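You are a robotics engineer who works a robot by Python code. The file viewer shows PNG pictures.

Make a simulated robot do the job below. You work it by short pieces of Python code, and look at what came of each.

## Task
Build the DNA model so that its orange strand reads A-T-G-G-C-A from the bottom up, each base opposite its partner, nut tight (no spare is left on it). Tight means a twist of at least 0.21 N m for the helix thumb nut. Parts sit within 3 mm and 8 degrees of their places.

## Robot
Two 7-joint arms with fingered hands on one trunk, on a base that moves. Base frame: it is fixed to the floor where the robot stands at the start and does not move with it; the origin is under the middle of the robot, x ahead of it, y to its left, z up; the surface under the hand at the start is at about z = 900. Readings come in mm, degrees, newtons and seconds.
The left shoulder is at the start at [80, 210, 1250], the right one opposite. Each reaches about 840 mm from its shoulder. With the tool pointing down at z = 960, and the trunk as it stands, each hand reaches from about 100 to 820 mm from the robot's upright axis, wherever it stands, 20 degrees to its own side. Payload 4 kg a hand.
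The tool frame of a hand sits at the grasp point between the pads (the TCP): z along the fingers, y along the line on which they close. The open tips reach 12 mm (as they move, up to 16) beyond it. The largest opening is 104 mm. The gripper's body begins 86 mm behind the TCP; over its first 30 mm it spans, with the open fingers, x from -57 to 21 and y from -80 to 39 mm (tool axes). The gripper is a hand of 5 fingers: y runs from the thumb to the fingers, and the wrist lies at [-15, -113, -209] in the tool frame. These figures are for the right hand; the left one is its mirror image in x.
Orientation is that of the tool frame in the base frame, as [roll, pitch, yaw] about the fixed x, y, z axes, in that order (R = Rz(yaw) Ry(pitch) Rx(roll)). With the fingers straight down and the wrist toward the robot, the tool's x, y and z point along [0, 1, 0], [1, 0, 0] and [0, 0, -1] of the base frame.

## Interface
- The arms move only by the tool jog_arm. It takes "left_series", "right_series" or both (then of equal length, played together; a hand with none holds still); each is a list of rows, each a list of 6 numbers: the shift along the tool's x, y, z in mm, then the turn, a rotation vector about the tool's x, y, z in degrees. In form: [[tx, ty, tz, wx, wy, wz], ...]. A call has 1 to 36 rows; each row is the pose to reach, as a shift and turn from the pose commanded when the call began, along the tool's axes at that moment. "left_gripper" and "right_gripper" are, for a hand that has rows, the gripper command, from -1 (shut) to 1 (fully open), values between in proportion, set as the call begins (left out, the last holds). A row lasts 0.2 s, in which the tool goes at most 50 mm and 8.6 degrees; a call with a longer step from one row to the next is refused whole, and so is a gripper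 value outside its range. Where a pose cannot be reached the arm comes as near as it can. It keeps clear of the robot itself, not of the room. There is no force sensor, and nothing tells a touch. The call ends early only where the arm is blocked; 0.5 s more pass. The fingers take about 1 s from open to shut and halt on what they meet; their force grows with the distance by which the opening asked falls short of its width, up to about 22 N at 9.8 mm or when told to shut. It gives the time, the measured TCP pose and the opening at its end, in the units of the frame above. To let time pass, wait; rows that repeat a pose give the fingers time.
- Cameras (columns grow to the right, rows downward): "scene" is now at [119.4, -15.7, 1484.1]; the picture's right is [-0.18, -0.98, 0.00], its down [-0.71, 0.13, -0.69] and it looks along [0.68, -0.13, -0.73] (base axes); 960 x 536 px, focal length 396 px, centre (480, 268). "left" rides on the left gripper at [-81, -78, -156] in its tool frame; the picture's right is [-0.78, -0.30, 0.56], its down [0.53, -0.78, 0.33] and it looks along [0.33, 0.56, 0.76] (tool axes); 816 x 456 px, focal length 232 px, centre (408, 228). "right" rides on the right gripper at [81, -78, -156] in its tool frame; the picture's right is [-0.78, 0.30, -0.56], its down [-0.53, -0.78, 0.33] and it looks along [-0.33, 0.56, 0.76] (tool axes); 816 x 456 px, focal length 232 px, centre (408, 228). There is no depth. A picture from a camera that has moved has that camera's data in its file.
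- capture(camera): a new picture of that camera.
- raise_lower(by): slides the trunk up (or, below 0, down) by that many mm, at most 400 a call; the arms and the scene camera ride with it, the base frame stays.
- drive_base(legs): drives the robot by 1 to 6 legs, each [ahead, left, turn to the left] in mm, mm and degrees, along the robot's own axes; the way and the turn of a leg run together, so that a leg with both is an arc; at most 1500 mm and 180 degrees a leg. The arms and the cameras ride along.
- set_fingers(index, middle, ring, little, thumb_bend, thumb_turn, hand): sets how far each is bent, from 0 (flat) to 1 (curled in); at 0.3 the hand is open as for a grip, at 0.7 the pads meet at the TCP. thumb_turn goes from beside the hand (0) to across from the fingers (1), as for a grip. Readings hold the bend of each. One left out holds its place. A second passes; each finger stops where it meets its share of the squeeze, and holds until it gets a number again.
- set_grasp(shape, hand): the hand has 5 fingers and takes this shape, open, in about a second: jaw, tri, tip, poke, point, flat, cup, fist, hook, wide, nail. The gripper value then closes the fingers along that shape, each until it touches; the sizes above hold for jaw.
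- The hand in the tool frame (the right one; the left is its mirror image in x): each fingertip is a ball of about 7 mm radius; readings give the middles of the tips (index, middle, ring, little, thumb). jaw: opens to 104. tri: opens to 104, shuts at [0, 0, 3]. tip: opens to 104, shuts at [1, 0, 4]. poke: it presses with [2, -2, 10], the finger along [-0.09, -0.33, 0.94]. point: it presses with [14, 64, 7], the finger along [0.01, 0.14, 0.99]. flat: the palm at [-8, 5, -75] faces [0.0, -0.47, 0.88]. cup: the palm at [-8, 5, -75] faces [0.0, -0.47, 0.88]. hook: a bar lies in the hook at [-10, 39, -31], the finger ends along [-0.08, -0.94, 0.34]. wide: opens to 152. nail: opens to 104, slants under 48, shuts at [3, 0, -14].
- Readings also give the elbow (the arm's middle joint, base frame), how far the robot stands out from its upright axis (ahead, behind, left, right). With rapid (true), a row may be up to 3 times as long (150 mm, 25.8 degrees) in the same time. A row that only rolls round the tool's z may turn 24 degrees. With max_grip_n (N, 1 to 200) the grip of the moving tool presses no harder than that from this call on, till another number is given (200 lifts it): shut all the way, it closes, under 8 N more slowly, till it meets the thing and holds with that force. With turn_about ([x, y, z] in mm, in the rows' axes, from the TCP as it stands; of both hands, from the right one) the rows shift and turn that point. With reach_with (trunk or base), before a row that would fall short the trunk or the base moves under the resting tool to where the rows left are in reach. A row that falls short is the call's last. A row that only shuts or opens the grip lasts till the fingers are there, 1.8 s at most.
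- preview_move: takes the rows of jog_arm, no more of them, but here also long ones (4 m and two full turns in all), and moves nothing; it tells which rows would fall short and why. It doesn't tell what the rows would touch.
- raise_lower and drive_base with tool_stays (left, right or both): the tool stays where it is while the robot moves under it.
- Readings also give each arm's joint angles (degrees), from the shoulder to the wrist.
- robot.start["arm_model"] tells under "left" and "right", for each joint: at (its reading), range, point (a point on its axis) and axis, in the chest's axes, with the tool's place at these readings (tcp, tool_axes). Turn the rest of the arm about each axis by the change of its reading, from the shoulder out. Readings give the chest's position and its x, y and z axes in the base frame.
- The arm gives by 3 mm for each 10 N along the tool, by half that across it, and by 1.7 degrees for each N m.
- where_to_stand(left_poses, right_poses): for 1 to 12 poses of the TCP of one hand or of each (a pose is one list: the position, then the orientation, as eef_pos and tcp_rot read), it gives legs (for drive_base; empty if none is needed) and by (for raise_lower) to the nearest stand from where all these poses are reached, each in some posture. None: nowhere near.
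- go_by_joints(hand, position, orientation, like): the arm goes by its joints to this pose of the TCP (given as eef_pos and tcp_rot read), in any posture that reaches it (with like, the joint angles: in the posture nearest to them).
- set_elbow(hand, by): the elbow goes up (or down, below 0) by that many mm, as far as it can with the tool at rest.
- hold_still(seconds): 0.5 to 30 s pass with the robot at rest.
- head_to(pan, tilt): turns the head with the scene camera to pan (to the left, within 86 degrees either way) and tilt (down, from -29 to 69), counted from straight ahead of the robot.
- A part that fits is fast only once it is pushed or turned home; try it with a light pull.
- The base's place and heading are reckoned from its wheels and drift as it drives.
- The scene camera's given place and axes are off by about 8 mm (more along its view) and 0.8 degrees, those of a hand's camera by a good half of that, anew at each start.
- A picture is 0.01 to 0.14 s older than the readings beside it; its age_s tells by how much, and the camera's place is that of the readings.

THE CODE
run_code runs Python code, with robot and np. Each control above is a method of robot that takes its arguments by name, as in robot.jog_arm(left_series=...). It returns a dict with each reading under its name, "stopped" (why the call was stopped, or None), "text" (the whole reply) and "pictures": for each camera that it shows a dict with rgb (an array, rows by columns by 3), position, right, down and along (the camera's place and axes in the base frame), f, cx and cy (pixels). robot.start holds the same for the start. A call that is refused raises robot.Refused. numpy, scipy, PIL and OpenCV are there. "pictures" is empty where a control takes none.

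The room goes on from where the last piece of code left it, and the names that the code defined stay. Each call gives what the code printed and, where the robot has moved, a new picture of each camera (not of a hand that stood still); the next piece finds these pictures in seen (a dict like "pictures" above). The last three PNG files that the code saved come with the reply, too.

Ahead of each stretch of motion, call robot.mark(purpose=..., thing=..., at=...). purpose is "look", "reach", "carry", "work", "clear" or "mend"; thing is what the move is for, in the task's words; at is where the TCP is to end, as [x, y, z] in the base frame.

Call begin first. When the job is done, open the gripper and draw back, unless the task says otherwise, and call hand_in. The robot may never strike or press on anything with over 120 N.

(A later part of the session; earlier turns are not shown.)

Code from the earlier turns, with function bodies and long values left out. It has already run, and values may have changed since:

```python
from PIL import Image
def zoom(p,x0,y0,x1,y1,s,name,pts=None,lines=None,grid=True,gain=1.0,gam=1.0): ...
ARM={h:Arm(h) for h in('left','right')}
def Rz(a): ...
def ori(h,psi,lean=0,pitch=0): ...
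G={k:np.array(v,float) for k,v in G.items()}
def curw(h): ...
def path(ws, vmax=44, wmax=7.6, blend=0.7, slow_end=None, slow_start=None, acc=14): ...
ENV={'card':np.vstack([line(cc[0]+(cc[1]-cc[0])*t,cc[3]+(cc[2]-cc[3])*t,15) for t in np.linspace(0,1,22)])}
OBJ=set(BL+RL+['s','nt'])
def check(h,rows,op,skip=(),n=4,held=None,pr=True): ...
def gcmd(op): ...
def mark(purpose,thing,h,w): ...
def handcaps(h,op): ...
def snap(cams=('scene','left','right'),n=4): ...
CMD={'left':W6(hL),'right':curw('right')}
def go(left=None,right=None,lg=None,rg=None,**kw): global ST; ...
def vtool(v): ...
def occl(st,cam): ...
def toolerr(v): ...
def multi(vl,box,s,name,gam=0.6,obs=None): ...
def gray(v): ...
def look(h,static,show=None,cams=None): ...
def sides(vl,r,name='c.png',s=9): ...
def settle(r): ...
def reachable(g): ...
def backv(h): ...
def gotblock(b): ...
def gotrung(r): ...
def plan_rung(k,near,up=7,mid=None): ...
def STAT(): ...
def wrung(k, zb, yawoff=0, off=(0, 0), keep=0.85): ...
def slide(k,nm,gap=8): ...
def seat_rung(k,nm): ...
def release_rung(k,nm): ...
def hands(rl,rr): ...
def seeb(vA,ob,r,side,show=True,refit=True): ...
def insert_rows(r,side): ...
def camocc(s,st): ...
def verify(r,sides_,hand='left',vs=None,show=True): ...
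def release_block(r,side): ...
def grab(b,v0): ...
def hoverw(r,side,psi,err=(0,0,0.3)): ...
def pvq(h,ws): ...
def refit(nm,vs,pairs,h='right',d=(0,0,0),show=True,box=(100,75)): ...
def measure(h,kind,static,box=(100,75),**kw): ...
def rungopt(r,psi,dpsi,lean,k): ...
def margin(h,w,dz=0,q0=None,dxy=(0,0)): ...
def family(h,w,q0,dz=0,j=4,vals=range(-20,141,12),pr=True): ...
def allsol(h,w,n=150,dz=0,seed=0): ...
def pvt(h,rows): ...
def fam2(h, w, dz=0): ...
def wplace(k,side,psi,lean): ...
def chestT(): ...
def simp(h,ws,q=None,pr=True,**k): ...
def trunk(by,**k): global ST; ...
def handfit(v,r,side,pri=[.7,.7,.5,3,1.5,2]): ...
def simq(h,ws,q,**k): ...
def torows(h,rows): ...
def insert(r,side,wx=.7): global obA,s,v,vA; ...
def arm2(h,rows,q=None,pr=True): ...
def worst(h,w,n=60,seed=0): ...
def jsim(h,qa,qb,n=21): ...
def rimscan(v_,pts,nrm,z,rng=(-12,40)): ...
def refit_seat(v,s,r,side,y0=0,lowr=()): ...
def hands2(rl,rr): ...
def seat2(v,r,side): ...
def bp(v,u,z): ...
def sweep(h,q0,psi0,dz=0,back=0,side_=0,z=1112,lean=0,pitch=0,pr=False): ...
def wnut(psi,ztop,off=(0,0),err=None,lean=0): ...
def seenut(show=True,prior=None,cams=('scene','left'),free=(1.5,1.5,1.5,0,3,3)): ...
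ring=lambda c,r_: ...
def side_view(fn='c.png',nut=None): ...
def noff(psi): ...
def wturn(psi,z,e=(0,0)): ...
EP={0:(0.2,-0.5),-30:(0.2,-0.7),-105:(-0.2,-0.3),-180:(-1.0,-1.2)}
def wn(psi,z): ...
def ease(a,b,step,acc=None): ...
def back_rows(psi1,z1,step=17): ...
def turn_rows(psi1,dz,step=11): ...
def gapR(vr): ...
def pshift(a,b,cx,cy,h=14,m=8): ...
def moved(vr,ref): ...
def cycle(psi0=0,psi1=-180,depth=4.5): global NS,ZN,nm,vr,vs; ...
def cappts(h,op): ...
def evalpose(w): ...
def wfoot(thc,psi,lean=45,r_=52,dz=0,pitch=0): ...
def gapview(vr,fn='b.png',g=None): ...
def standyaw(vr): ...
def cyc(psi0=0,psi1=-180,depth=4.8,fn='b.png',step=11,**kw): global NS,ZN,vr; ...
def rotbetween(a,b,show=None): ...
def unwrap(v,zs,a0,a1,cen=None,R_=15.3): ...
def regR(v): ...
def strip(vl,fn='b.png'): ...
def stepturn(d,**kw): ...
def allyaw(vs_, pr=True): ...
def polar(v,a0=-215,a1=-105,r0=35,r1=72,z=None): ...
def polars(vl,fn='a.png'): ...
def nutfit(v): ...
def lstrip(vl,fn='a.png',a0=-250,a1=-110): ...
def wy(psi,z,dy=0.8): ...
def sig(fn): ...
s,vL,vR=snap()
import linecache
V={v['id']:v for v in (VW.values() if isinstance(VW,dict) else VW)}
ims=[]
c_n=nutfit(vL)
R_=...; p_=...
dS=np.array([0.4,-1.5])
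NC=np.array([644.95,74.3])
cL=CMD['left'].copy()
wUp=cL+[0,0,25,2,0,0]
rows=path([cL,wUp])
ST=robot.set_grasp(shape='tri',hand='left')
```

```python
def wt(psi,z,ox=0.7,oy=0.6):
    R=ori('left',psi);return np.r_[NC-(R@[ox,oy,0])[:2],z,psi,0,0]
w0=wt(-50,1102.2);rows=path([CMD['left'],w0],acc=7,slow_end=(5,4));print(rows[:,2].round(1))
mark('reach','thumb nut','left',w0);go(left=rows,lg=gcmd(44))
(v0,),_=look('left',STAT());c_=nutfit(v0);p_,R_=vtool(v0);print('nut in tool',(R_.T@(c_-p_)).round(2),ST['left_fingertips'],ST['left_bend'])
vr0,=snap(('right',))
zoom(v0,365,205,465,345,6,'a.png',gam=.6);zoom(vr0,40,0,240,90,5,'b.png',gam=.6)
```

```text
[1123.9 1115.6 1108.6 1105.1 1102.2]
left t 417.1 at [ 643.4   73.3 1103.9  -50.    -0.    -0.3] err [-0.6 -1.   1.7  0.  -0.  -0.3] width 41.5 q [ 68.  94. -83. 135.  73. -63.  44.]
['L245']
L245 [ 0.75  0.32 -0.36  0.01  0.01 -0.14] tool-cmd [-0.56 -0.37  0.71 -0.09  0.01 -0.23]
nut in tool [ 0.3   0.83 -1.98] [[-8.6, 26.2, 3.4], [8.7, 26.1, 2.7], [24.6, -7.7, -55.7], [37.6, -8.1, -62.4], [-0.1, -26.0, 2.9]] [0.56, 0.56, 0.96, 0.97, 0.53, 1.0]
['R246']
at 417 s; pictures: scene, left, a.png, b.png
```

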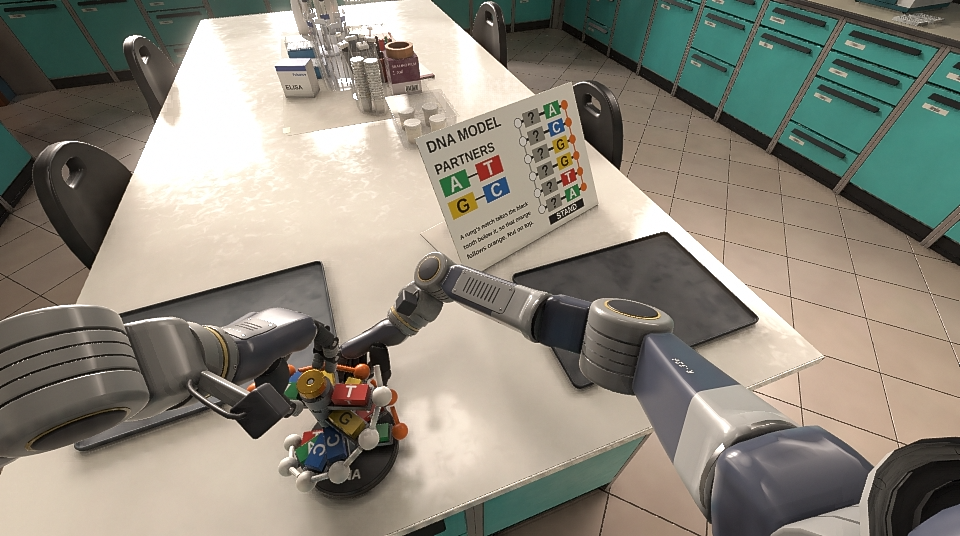

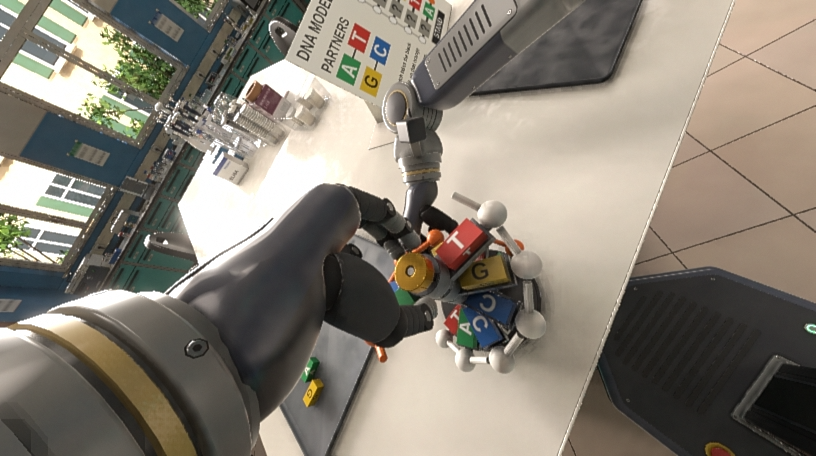

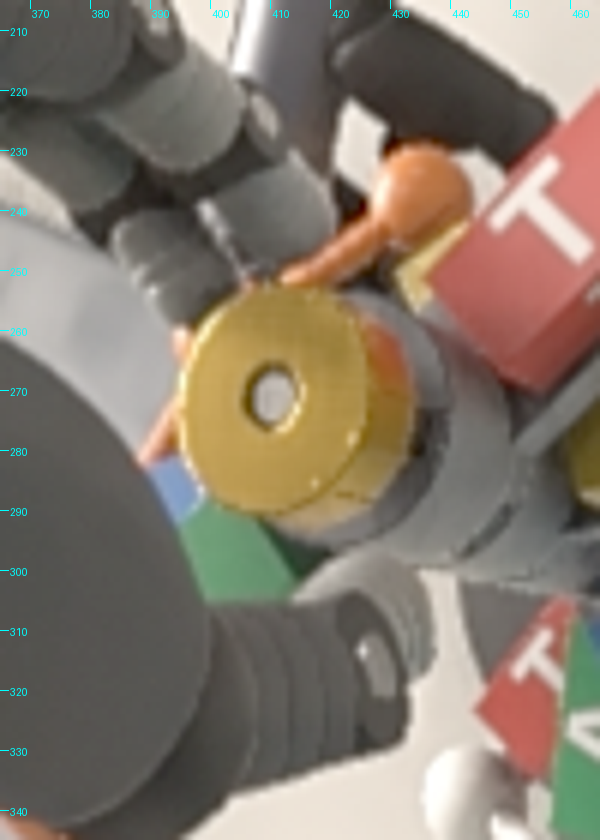

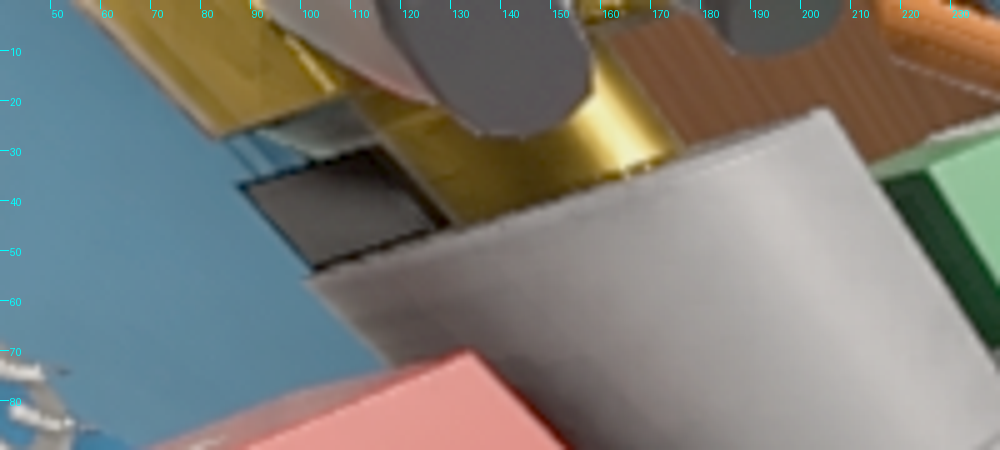

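```python
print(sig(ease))
def trows(psi1,z,step=7,hold=True):
    c=CMD['left'].copy();ps=ease(c[3],psi1,step)
    return ([wt(c[3],z,0.5,0.3)] if hold else [])+[wt(a,z,0.5,0.3) for a in ps]
rows=trows(-75,1101.7);rows=[CMD['left'].copy()]+rows[1:];print(np.round(rows,1))
mark('work','thumb nut','left',rows[-1]);go(left=rows,lg=-1,max_grip_n=200)
print(ST['left_fingertips'],ST['left_bend'],ST['right_eef_pos'])
(v1,),_=look('left',STAT());vr1,=snap(('right',));c_=nutfit(v1);p_,R_=vtool(v1);print('nut',c_,'in tool',(R_.T@(c_-p_)).round(2))
multi([v0,v1],(365,205,465,345),6,'a.png',gam=.6);multi([vr0,vr1],(40,0,240,90),4,'b.png',gam=.6)
lstrip([v0,v1],'c.png',-270,-130)
```

```text
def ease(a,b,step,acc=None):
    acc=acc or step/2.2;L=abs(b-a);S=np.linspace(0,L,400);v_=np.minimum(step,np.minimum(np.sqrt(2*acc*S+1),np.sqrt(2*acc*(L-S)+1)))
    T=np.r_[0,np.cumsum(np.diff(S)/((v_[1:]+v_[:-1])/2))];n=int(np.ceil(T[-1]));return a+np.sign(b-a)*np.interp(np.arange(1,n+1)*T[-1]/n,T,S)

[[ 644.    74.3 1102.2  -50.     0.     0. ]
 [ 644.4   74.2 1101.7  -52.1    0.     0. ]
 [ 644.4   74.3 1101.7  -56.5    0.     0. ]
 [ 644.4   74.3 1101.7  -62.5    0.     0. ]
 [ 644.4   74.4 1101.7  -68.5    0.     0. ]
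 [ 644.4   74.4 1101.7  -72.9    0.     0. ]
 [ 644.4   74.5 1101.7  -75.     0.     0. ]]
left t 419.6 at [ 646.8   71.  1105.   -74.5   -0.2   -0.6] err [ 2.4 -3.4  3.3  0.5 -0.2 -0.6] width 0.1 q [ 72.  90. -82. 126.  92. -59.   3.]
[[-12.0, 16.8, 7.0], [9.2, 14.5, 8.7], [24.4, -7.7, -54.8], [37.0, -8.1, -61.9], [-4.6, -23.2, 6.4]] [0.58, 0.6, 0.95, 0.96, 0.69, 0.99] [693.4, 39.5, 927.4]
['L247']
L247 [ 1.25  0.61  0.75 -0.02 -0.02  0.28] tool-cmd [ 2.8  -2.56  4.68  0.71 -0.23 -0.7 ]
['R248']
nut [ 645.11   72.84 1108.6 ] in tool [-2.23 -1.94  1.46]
at 420 s; pictures: scene, left, a.png, b.png, c.png
```

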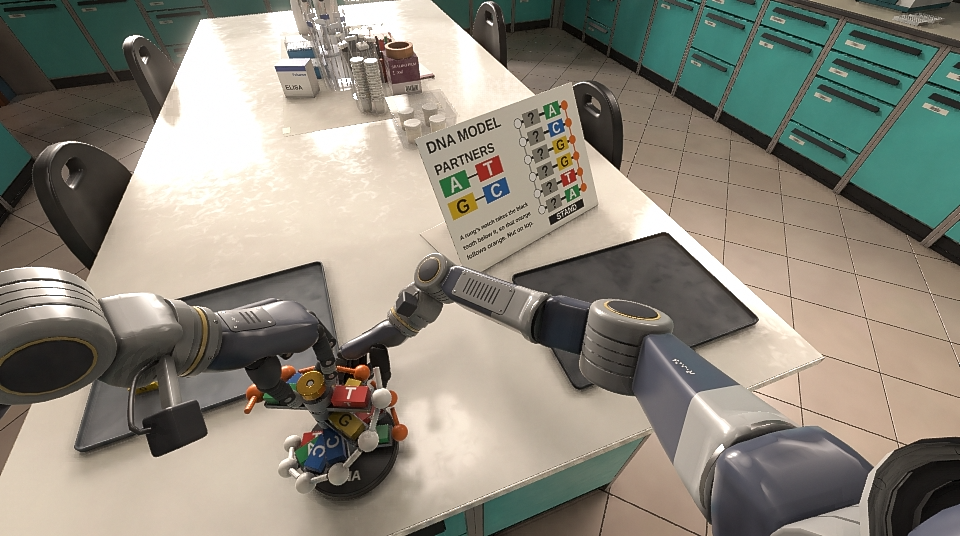

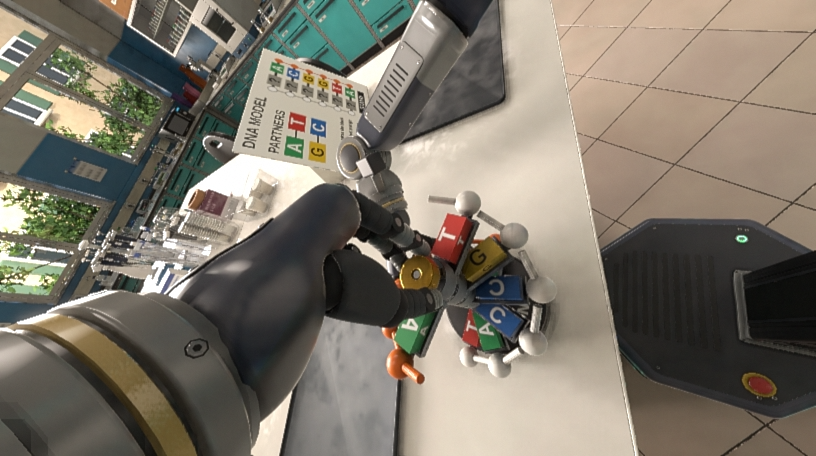

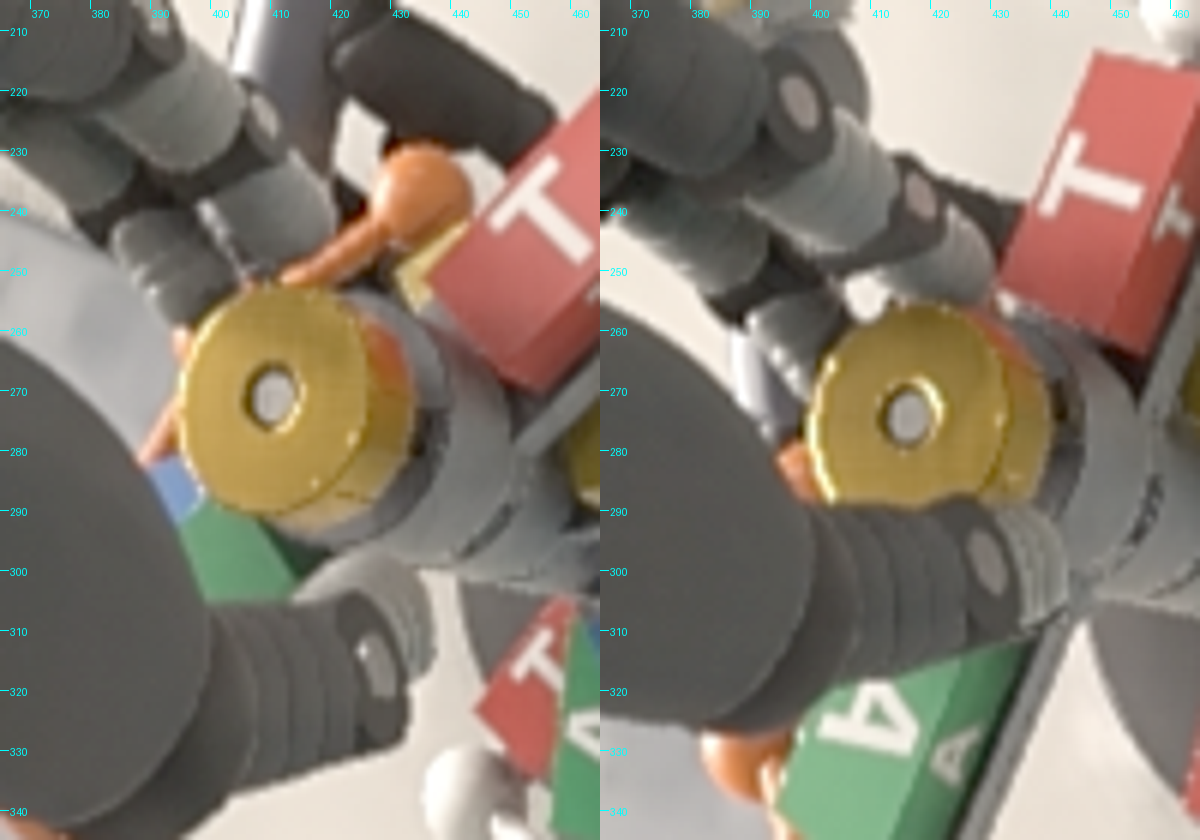

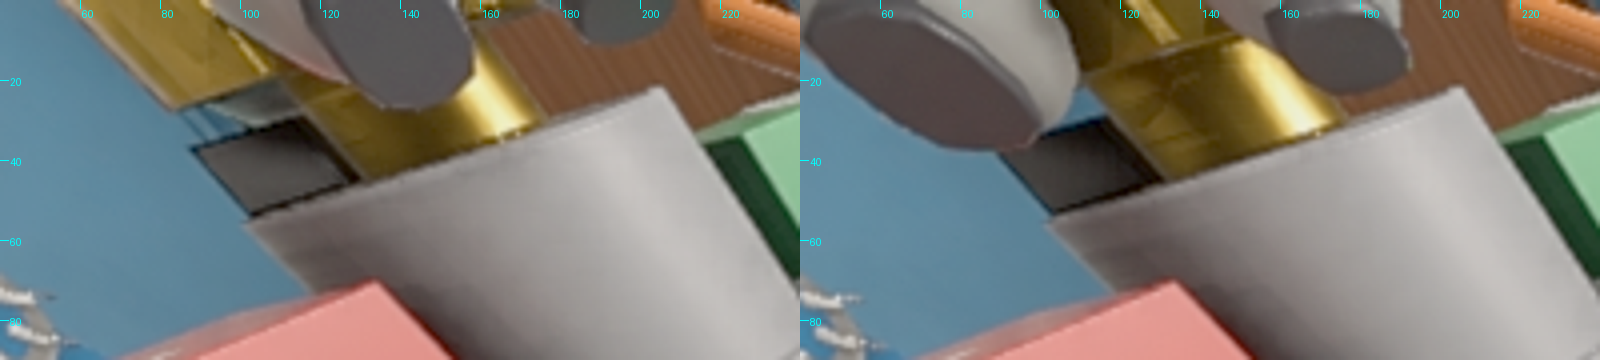

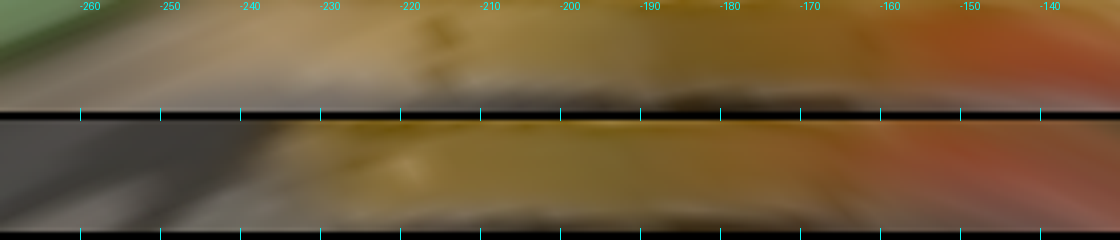

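```python
ims=[]
for ks in ([V['R219'],V['R226']],[vR,vr0],[vr1,V['R211']]):
    multi(ks,(70,0,190,45),6,'t2.png',gam=.6);ims.append(np.array(Image.open('t2.png')))
import os;os.remove('t2.png')
Image.fromarray(np.vstack(ims)).save('b.png')
multi([v0,v1],(385,245,450,305),11,'a.png',gam=.9)
print([pshift(vr0,vr1,*u_).round(1) for u_ in((470,90),(395,230),(295,352),(350,70),(130,115))])
```

```text
[array([0.3, 0.2]), array([-0.5, -0. ]), array([-0.8, -0.2]), array([0.1, 0.1]), array([-1.4, -0.3])]
at 420 s; pictures: b.png, a.png
```

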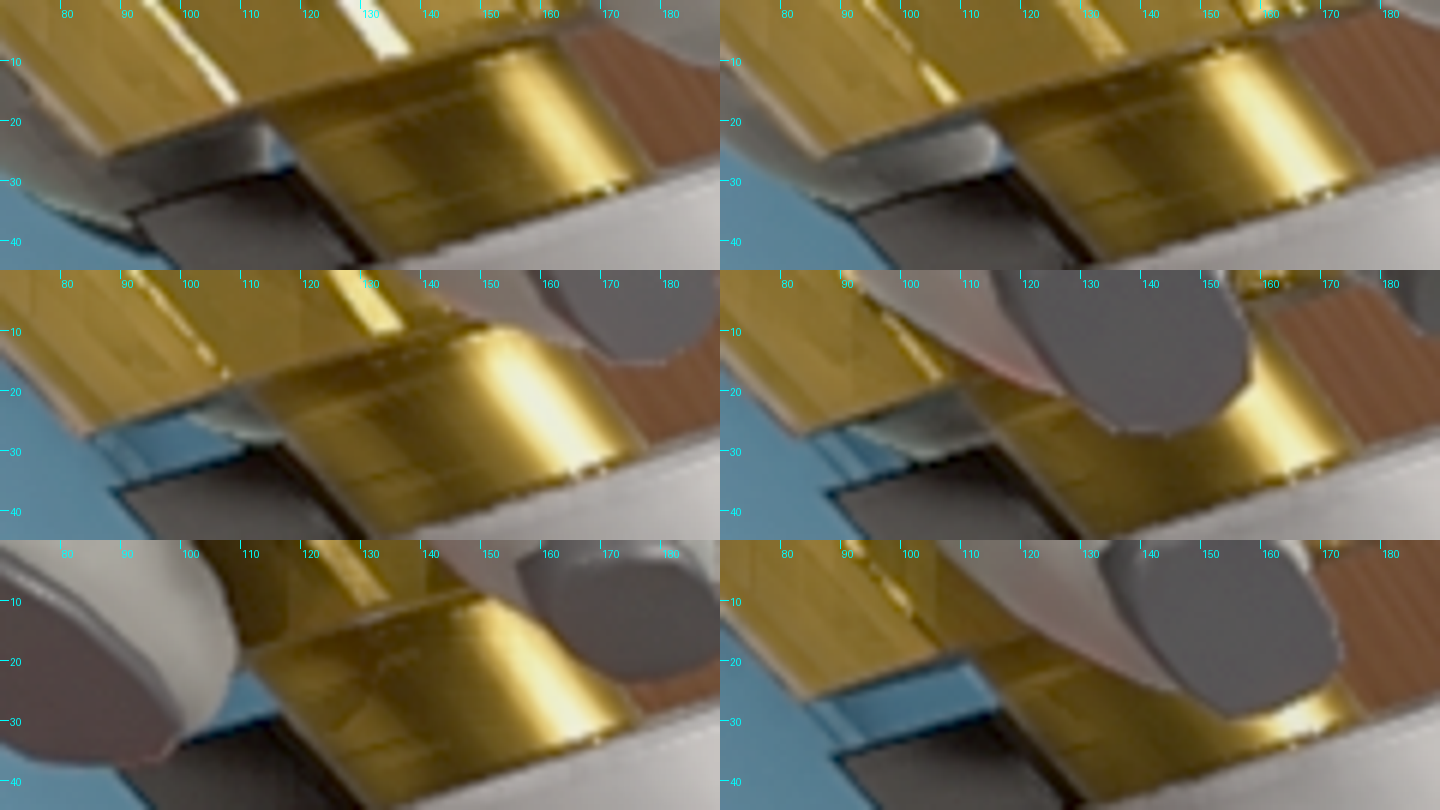

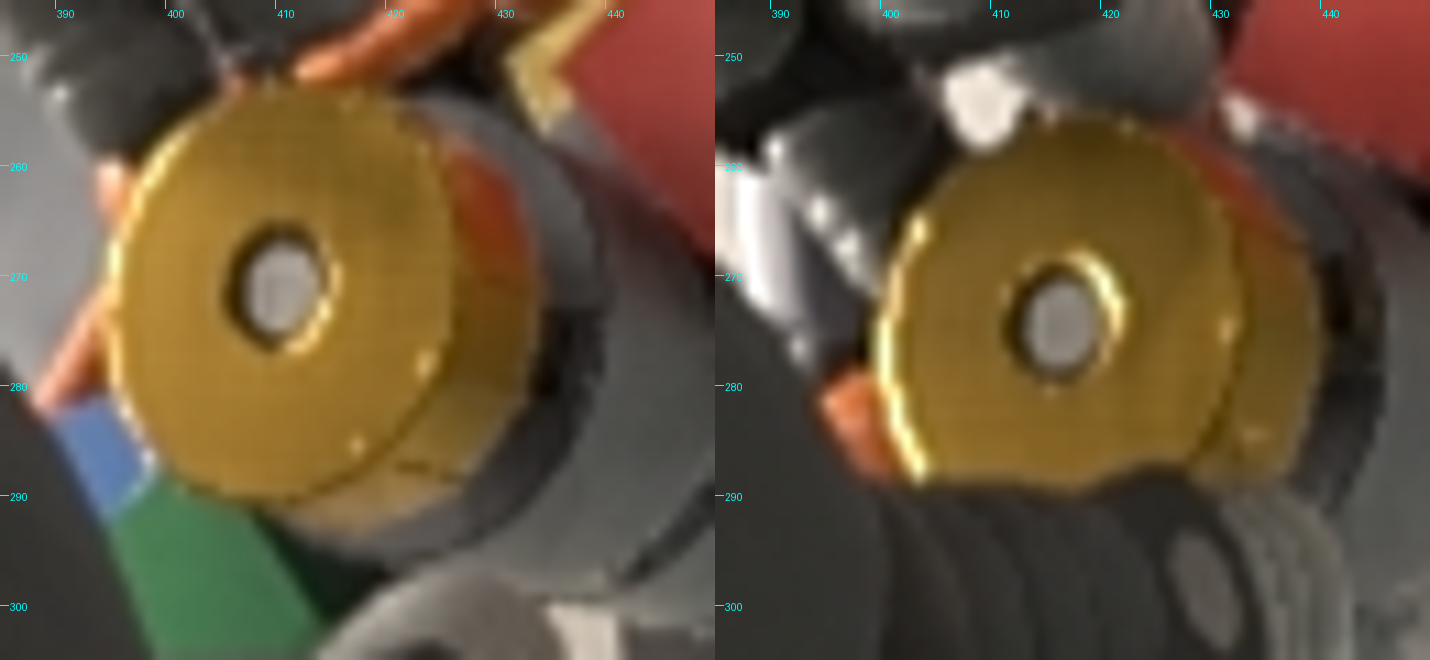

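```python
w_b=curw('left');st_b=ST
mark('clear','thumb nut','left',CMD['left']);go(left=[CMD['left']],lg=gcmd(50))
(v2,),_=look('left',STAT());vr2,=snap(('right',));print(rotbetween(v1,v2));print(curw('left')-w_b,ST['left_fingertips'])
print(np.round(np.array(ST['left_joint angles'])-st_b['left_joint angles'],1))
print('tool by camera: loaded',toolerr(v1).round(2),'free',toolerr(v2).round(2))
s,=snap(('scene',));camocc(s,s['st']);y=allyaw([s,v2,vr2])
multi([vR,vr2],(70,0,190,45),6,'b.png',gam=.6);lstrip([vL,v0,v2],'a.png',-270,-130)
```

```text
left t 420.8 at [ 643.    73.5 1101.9  -74.9   -0.1   -0.1] err [-1.4 -0.9  0.2  0.1 -0.1 -0.1] width 49.0 q [ 72.  89. -83. 126.  92. -59.   2.]
['L249']
L249 [ 0.92 -0.    0.07 -0.05  0.11  0.21] tool-cmd [-0.57 -0.93  0.53  0.25  0.06 -0.07]
['R250']
features 288 resid px 0.33 turn about base x,y,z [ 0.5   0.43 -0.42] twist N m 0.245
[ 0.5   0.43 -0.42]
[-3.81  2.53 -3.09 -0.4   0.1   0.5 ] [[-9.3, 31.9, 3.9], [8.8, 32.4, 3.1], [24.4, -7.7, -54.8], [36.7, -7.8, -60.4], [-0.5, -32.8, 3.2]]
[ 0.  -0.3 -0.7  0.   0.  -0.1 -0.4]
tool by camera: loaded [ 2.8  -2.56  4.68  0.71 -0.23 -0.7 ] free [-0.57 -0.93  0.53  0.25  0.06 -0.07]
['S251']
yaw off nominal [ -1.4  -4.7  -3.7  -3.9  -5.6 -10.1] height [ 0.2  0.2  0.1 -0.  -0.1 -0.3] n [array([-0.31,  0.26,  1.24,  0.01,  0.02,  0.02]), array([ 0.73,  0.19,  0.15, -0.  ,  0.04,  0.07]), array([-1.68,  0.88, -0.22, -0.1 , -0.06,  0.1 ])]
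at 421 s; pictures: scene, left, b.png, a.png
```

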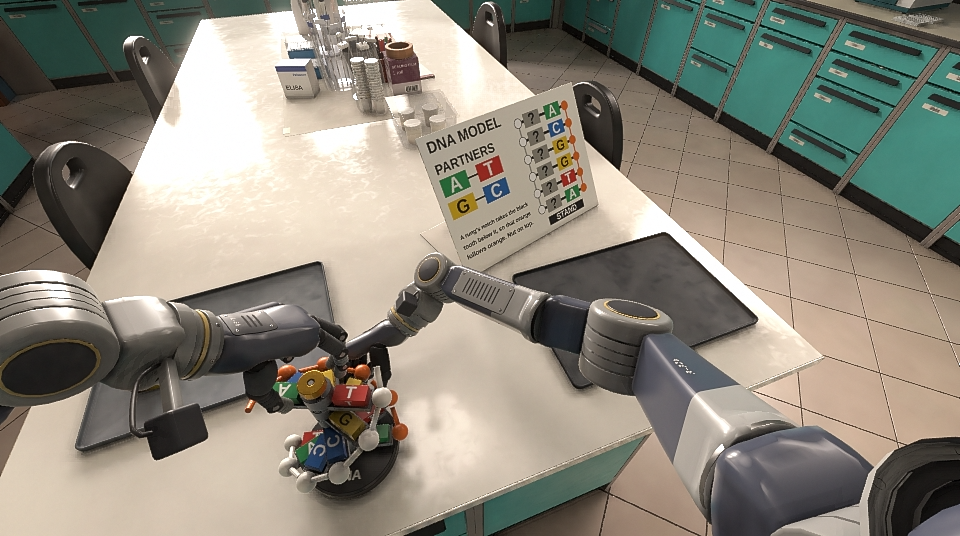

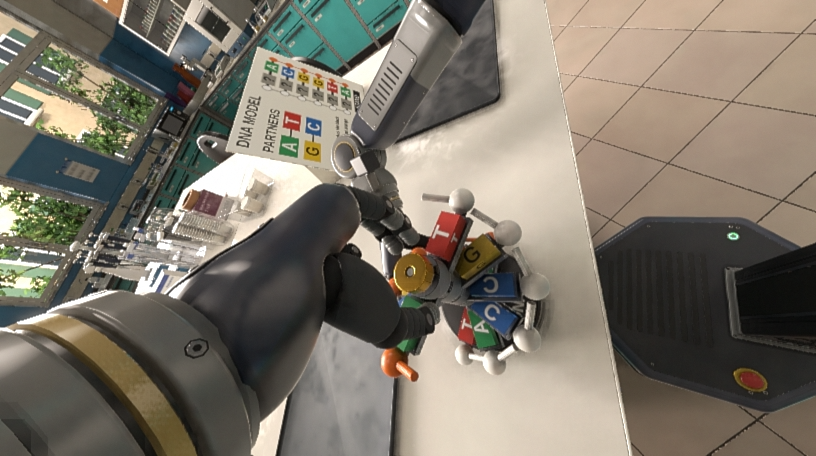

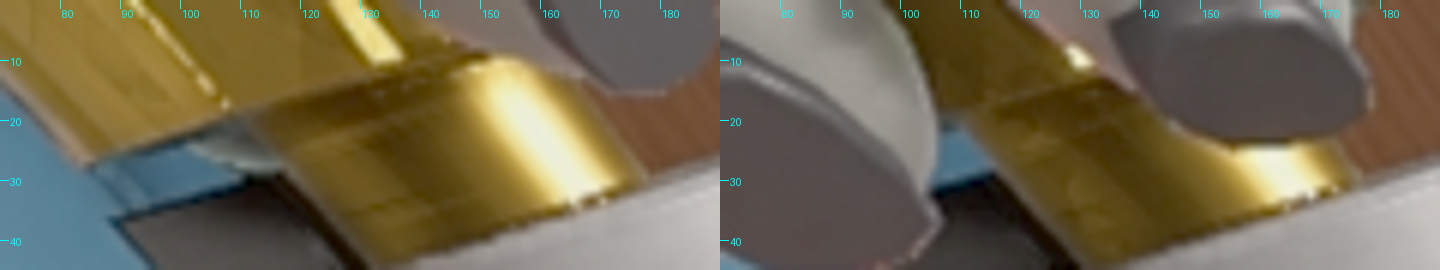

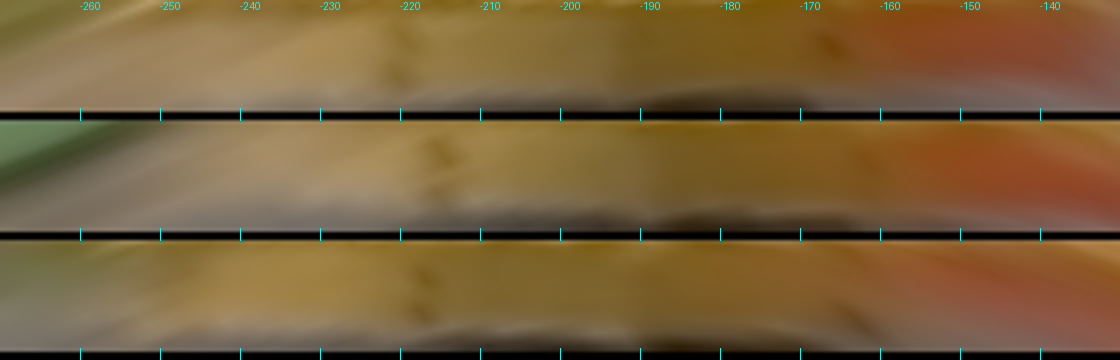

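```python
_hc0=handcaps;SHAPE={'left':'tri','right':'tip'}
def handcaps(h,op):
    A,B,r,nm=_hc0(h,op)
    if SHAPE[h]!='tri':return A,B,r,nm
    m=1 if h=='right' else -1;keep=[i for i,n in enumerate(nm) if n!='mid'];A2=A[keep].copy();B2=B[keep].copy();r2=r[keep].copy();n2=[nm[i] for i in keep]
    Am=A[:3].copy();Bm=B[:3].copy();Am[:,0]=-9*m;Bm[:,0]=-9*m;A2[:3,0]=8.5*m;B2[:3,0]=8.5*m
    return np.vstack([A2,Am]),np.vstack([B2,Bm]),np.r_[r2,r[:3]],n2+['mtip','mid','mid']
G['nX']=np.r_[G['s'][:2],1108.6,0,0,0]
ENV['nut']=np.array([[G['s'][0]+15.6*np.cos(a),G['s'][1]+15.6*np.sin(a),z] for a in np.linspace(0,6.28,36) for z in(1098,1103,1108.6)])
cL=CMD['left'].copy();wH=wt(-40,1084.5,0.3,0.3)
rows=path([cL,wt(-56,1100,0.3,0.3),wt(-42,1094,0.3,0.3),wH],acc=12,slow_end=(4,5));print(np.round(rows,1))
check('left',rows,54,n=7)
check('left',[wH,wt(-30,1084.5,0.3,0.3)],36,n=7)
hands(rows,[CMD['right']])
```

```text
[[ 644.4   74.5 1101.6  -73.7    0.     0. ]
 [ 644.4   74.4 1101.3  -70.6    0.     0. ]
 [ 644.5   74.4 1100.9  -65.7    0.     0. ]
 [ 644.5   74.4 1099.9  -59.     0.     0. ]
 [ 644.5   74.3 1098.1  -51.9    0.     0. ]
 [ 644.5   74.3 1095.7  -46.4    0.     0. ]
 [ 644.5   74.3 1092.5  -42.6    0.     0. ]
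 [ 644.5   74.3 1088.1  -40.8    0.     0. ]
 [ 644.5   74.3 1084.5  -40.     0.     0. ]]
left 9 rows; near: [('nut', (9.1, 'ring', 8)), ('rP5', (9.5, 'itip', 7)), ('bP5w', (12.6, 'itip', 0)), ('rP4', (16.6, 'ttip', 8)), ('bP5o', (17.1, 'ttip', 0)), ('s', (19.5, 'ring', 8)), ('bP4o', (23.8, 'mtip', 8))] ; ik err 0.1 0.0 q [ 64.  94. -89. 136.  61. -67.  61.]
left 2 rows; near: [('rP5', (0.9, 'itip', 1)), ('nut', (8.2, 'ttip', 1)), ('bP5o', (9.2, 'mtip', 1)), ('bP5w', (10.9, 'itip', 0)), ('rP4', (11.1, 'ttip', 1)), ('s', (14.3, 'ttip', 1)), ('bP4o', (19.6, 'mtip', 1))] ; ik err 0.1 0.0 q [ 58.  97. -91. 137.  58. -74.  77.]
hand to hand [71 71 70 70 70 70 70 70 69]
at 421 s; pictures: none, as the robot has not moved
```

```python
mark('reach','top rung','left',wH);go(left=rows,lg=gcmd(55))
(v3,),_=look('left',STAT());vr3,=snap(('right',));c_=nutfit(v3);p_,R_=vtool(v3);print('nut',c_,'in tool',(R_.T@(c_-p_)).round(2),ST['left_fingertips'])
zoom(v3,345,195,485,345,6,'a.png',gam=.6);zoom(vr3,20,0,320,150,4,'b.png',gam=.6)
```

```text
left t 423.0 at [ 644.2   75.  1084.4  -40.2    0.1    0.1] err [-0.3  0.8 -0.1 -0.2  0.1  0.1] width 54.5 q [ 64.  94. -88. 136.  63. -68.  61.]
['L252']
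L252 [0.49 0.32 0.02 0.02 0.03 0.01] tool-cmd [ 0.15  0.64 -0.14 -0.27  0.14  0.04]
['R253']
nut [ 644.59   73.42 1108.6 ] in tool [ -1.74   0.38 -20.54] [[-8.5, 34.7, 4.4], [9.5, 33.8, 4.3], [24.4, -7.7, -54.8], [36.7, -7.8, -60.4], [0.3, -36.3, 3.1]]
at 423 s; pictures: scene, left, a.png, b.png
```

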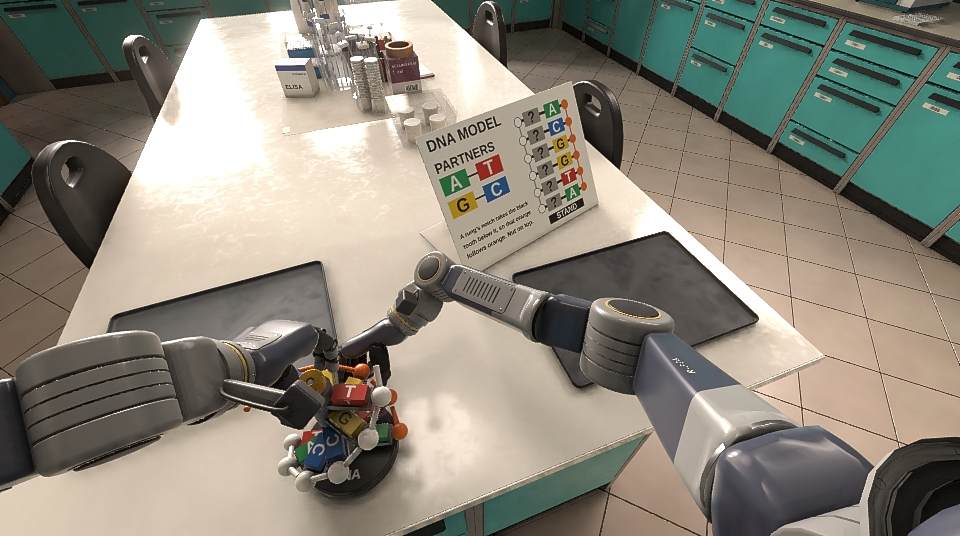

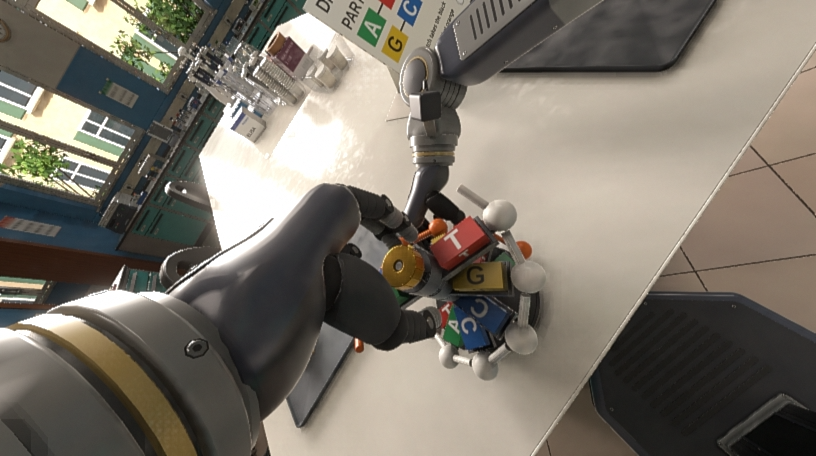

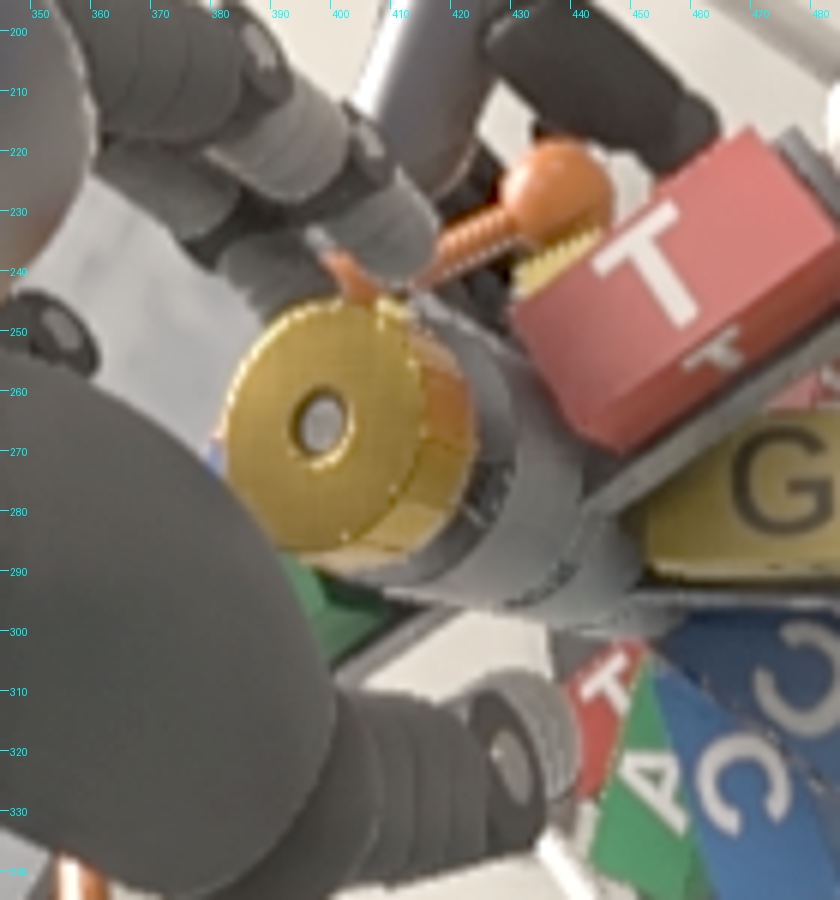

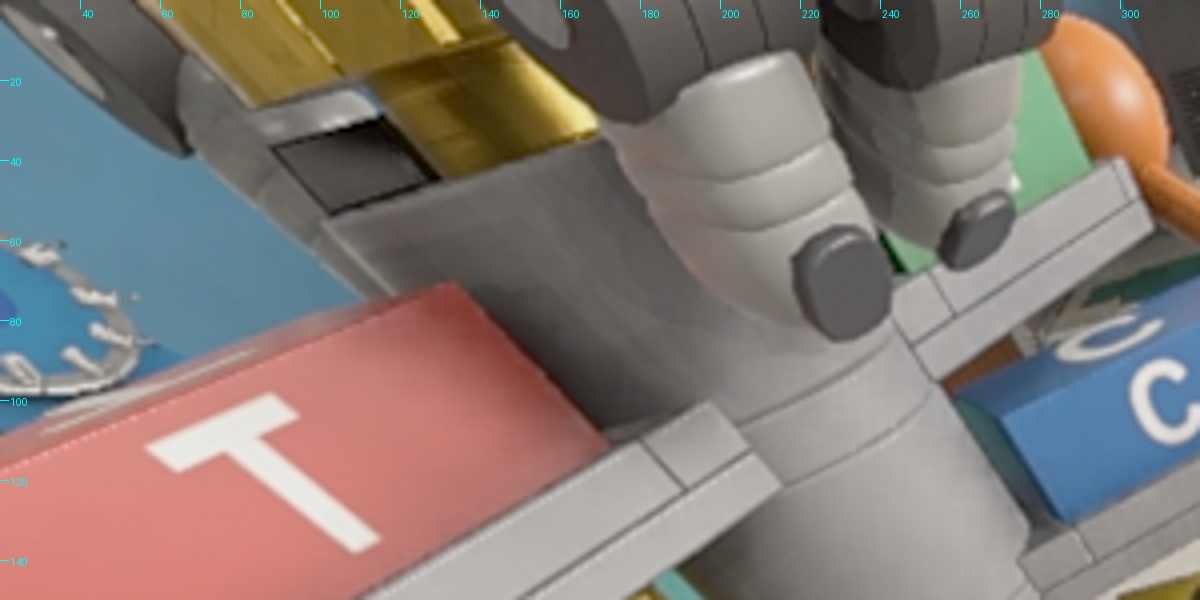

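```python
NC=NC+(ori('left',-40)@[-1.6,0.3,0])[:2]
w1=wt(-40,1084.5,0.3,0.3)
mark('reach','top rung','left',w1);go(left=[w1,w1,w1],lg=-1,max_grip_n=8)
print(ST['left_fingertips'],ST['left_bend'])
(v4,),_=look('left',STAT());vr4,=snap(('right',));y4=allyaw([v4,vr4])
d=float(np.clip(0.3-y4[5],0,12));print('turn',d)
if 25<ST['left_width']<42:
    rows=[wt(a,1084.5,0.3,0.3) for a in ease(-40,-40+d,3.5)];mark('work','top rung','left',rows[-1]);go(left=rows)
    print(ST['left_fingertips'],ST['left_bend'])
    (v5,),_=look('left',STAT());vr5,=snap(('right',));s,=snap(('scene',));camocc(s,s['st']);y5=allyaw([s,v5,vr5])
    multi([v4,v5],(345,195,485,345),5,'a.png',gam=.6);multi([vr3,vr5],(20,0,420,270),2,'b.png',gam=.6)
```

```text
left t 424.1 at [ 645.    72.  1084.5  -40.2   -0.    -0. ] err [ 1.3 -0.8  0.  -0.2 -0.  -0. ] width 28.2 q [ 64.  94. -88. 136.  62. -68.  61.]
[[-9.3, 22.7, 4.4], [9.0, 22.0, 5.0], [24.4, -7.7, -54.8], [36.7, -7.8, -60.4], [-0.3, -24.8, 3.4]] [0.58, 0.58, 0.95, 0.96, 0.58, 1.0]
['L254']
L254 [ 0.17  0.82  0.44  0.02 -0.03 -0.05] tool-cmd [ 1.49 -0.2   0.31 -0.28  0.05 -0.11]
['R255']
yaw off nominal [-1.3 -4.6 -3.7 -4.1 -5.5 -9.9] height [ 0.1  0.3  0.   0.1 -0.1 -0.3] n [array([0.16, 0.73, 0.56, 0.03, 0.02, 0.02]), array([-1.8 ,  0.94, -0.13, -0.1 , -0.06,  0.09])]
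turn 10.223256719520595
left t 425.4 at [ 645.7   70.3 1085.3  -30.1    0.1   -0.5] err [ 2.  -2.5  0.8 -0.3  0.1 -0.5] width 18.7 q [ 58.  95. -88. 138.  58. -77.  77.]
[[-10.1, 16.6, 6.2], [8.5, 20.4, 5.8], [24.4, -7.9, -61.2], [37.8, -8.1, -67.3], [3.0, -23.2, 2.6]] [0.6, 0.59, 0.99, 1.0, 0.6, 1.0]
['L256']
L256 [-0.42  0.47  0.57  0.02  0.08 -0.2 ] tool-cmd [ 1.39 -1.8   0.86 -0.52  0.14 -0.3 ]
['R257']
['S258']
yaw off nominal [-1.2 -4.5 -3.6 -3.9 -5.3 -9.4] height [ 0.1  0.2  0.1 -0.  -0.3 -0.5] n [array([-0.36,  0.06,  0.98,  0.04,  0.  ,  0.01]), array([-0.35,  0.46,  0.62,  0.04,  0.11, -0.06]), array([-0.23,  0.55,  0.06, -0.12, -0.13,  0.15])]
at 425 s; pictures: scene, left, a.png, b.png
```

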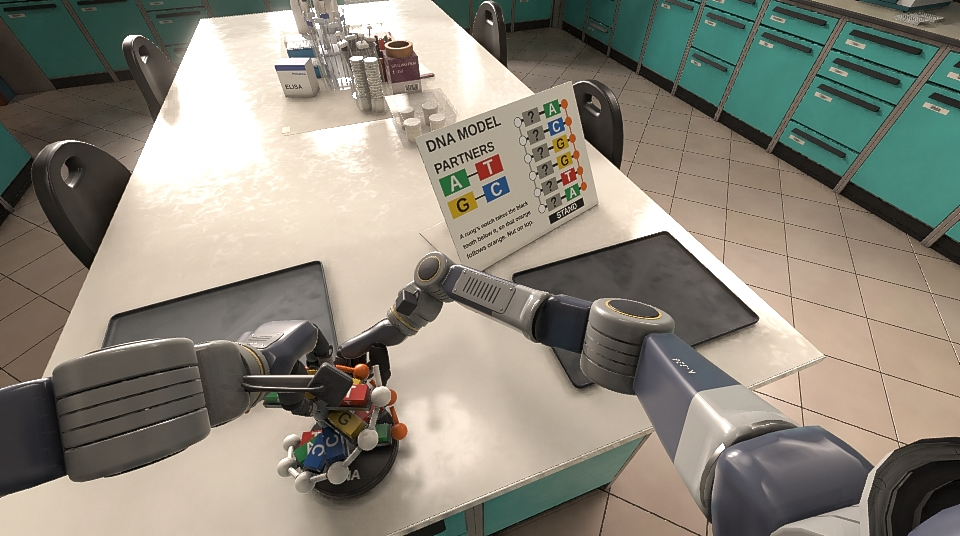

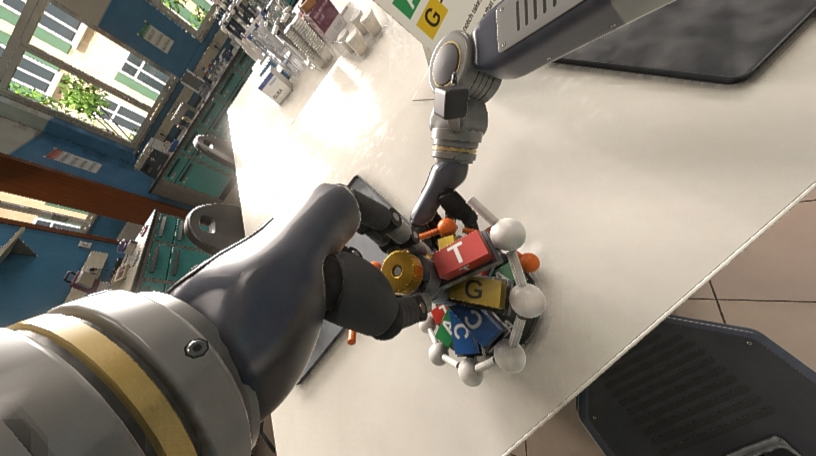

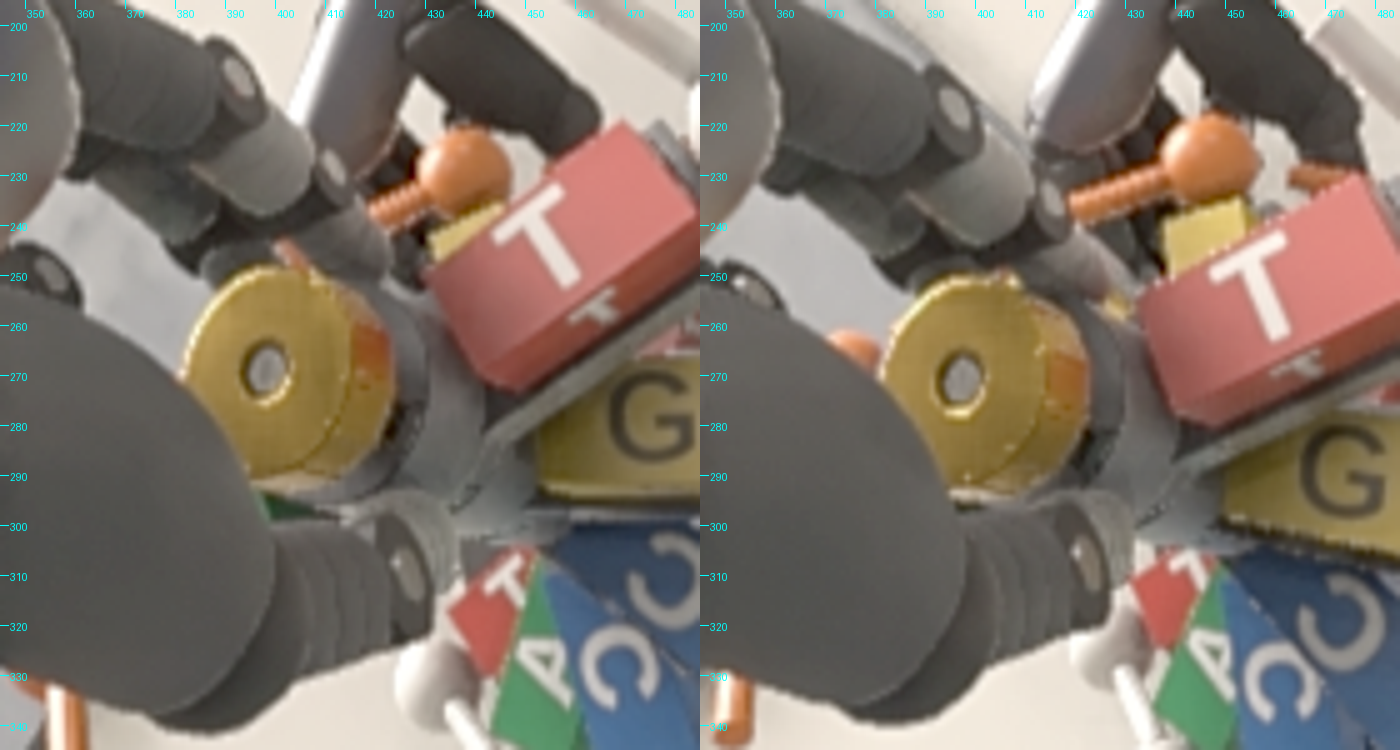

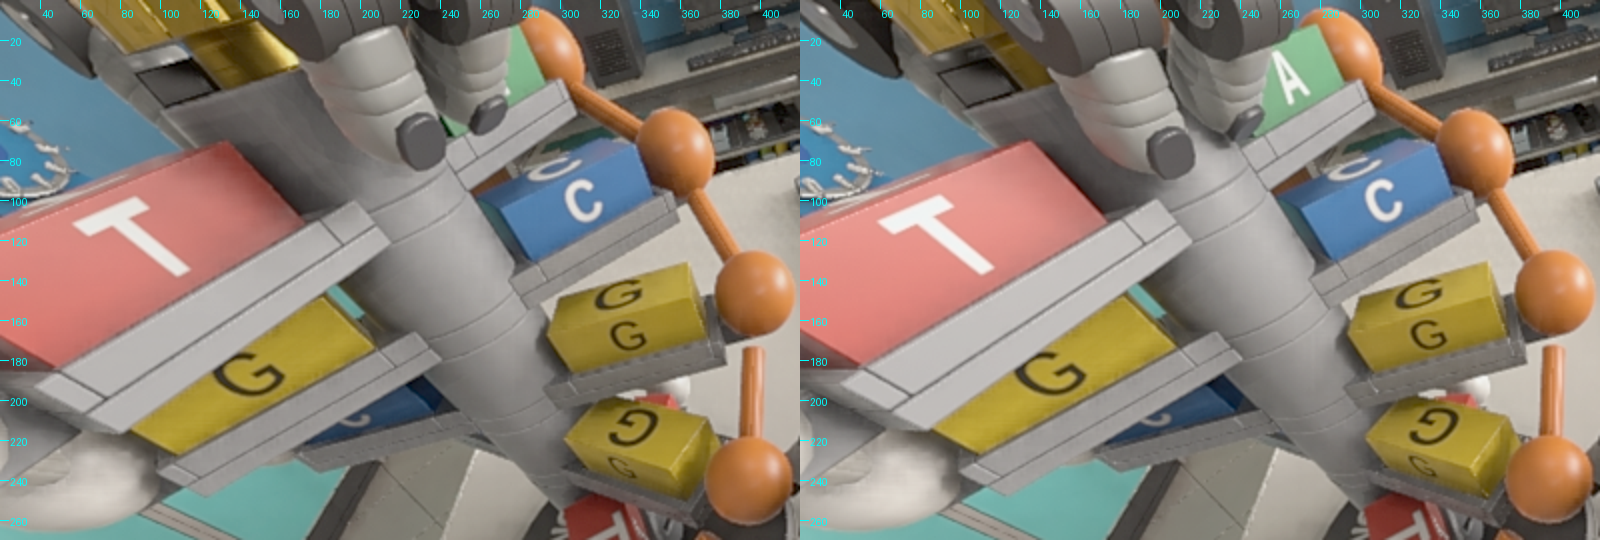

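```python
th5=G['rP5'][3];print(th5)
def warm(r_,lat,z,psi=-31):
    # pinch centre at radius r_ along the top rung's orange arm, lat to its anticlockwise side
    return np.r_[NC+(Rz(th5)@[r_,lat,0])[:2],z,psi,0,0]
cL=CMD['left'].copy();wA=warm(47,5,1071.2)
rowsA=[cL]+list(path([cL,warm(22,2,1082),warm(43,4,1076),wA],acc=10,slow_end=(4,5)));print(np.round(rowsA,1))
check('left',rowsA,50,n=8)
check('left',[wA,warm(47,11.8,1071.2)],50,n=8)
check('left',[warm(46,21,1071.2)],50,n=8,skip=('rP5','bP5o'))
hands(rowsA,[CMD['right']]);print(pvt('left',rowsA+[warm(46,21,1071.2)]))
print(ARM['left'].rng)
```

```text
55.83136180042727
[[ 643.7   72.8 1084.5  -29.8    0.     0. ]
 [ 646.7   77.9 1083.8  -30.1    0.     0. ]
 [ 653.7   90.3 1081.9  -30.8    0.     0. ]
 [ 661.7  104.7 1077.9  -31.     0.     0. ]
 [ 665.4  112.  1074.2  -31.     0.     0. ]
 [ 666.4  114.6 1071.2  -31.     0.     0. ]]
left 6 rows; near: [('bP4o', (6.1, 'itip', 5)), ('rP5', (7.2, 'itip', 2)), ('rP4', (7.3, 'mtip', 5)), ('nut', (8.1, 'ring', 0)), ('bP5o', (9.6, 'mtip', 5)), ('s', (18.3, 'ring', 0)), ('bP5w', (19.7, 'itip', 0)), ('bP4w', (23.8, 'ttip', 0))] ; ik err 0.1 0.0 q [ 73.  92. -92. 136.  58. -67.  62.]
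left 2 rows; near: [('rP5', (0.9, 'mtip', 1)), ('bP5o', (2.8, 'mtip', 1)), ('rP4', (5.9, 'mtip', 1)), ('bP4o', (6.1, 'itip', 1)), ('nut', (25.5, 'idx', 1)), ('rP3', (27.4, 'mtip', 0)), ('s', (34.5, 'itip', 1)), ('bP3o', (35.7, 'itip', 0))] ; ik err 0.1 0.0 q [ 74.  92. -92. 138.  58. -67.  62.]
left 1 rows; near: [('bP4o', (6.1, 'itip', 0)), ('rP4', (6.4, 'mtip', 0)), ('nut', (19.7, 'idx', 0)), ('s', (29.8, 'itip', 0)), ('rP3', (33.9, 'itip', 0)), ('bP3o', (38.0, 'itip', 0)), ('bP5w', (53.0, 'idx', 0)), ('bP4w', (54.6, 'itip', 0))] ; ik err 0.0 0.0 q [ 76.  92. -92. 139.  58. -67.  62.]
hand to hand [ 72  77  88 102 108 106]
({'every row is in reach': ''}, 7)
[[-107.  107.]
 [ -66.  124.]
 [-147.  147.]
 [   2.  147.]
 [-164.  164.]
 [-115.  115.]
 [-172.  172.]]
at 425 s; pictures: scene
```

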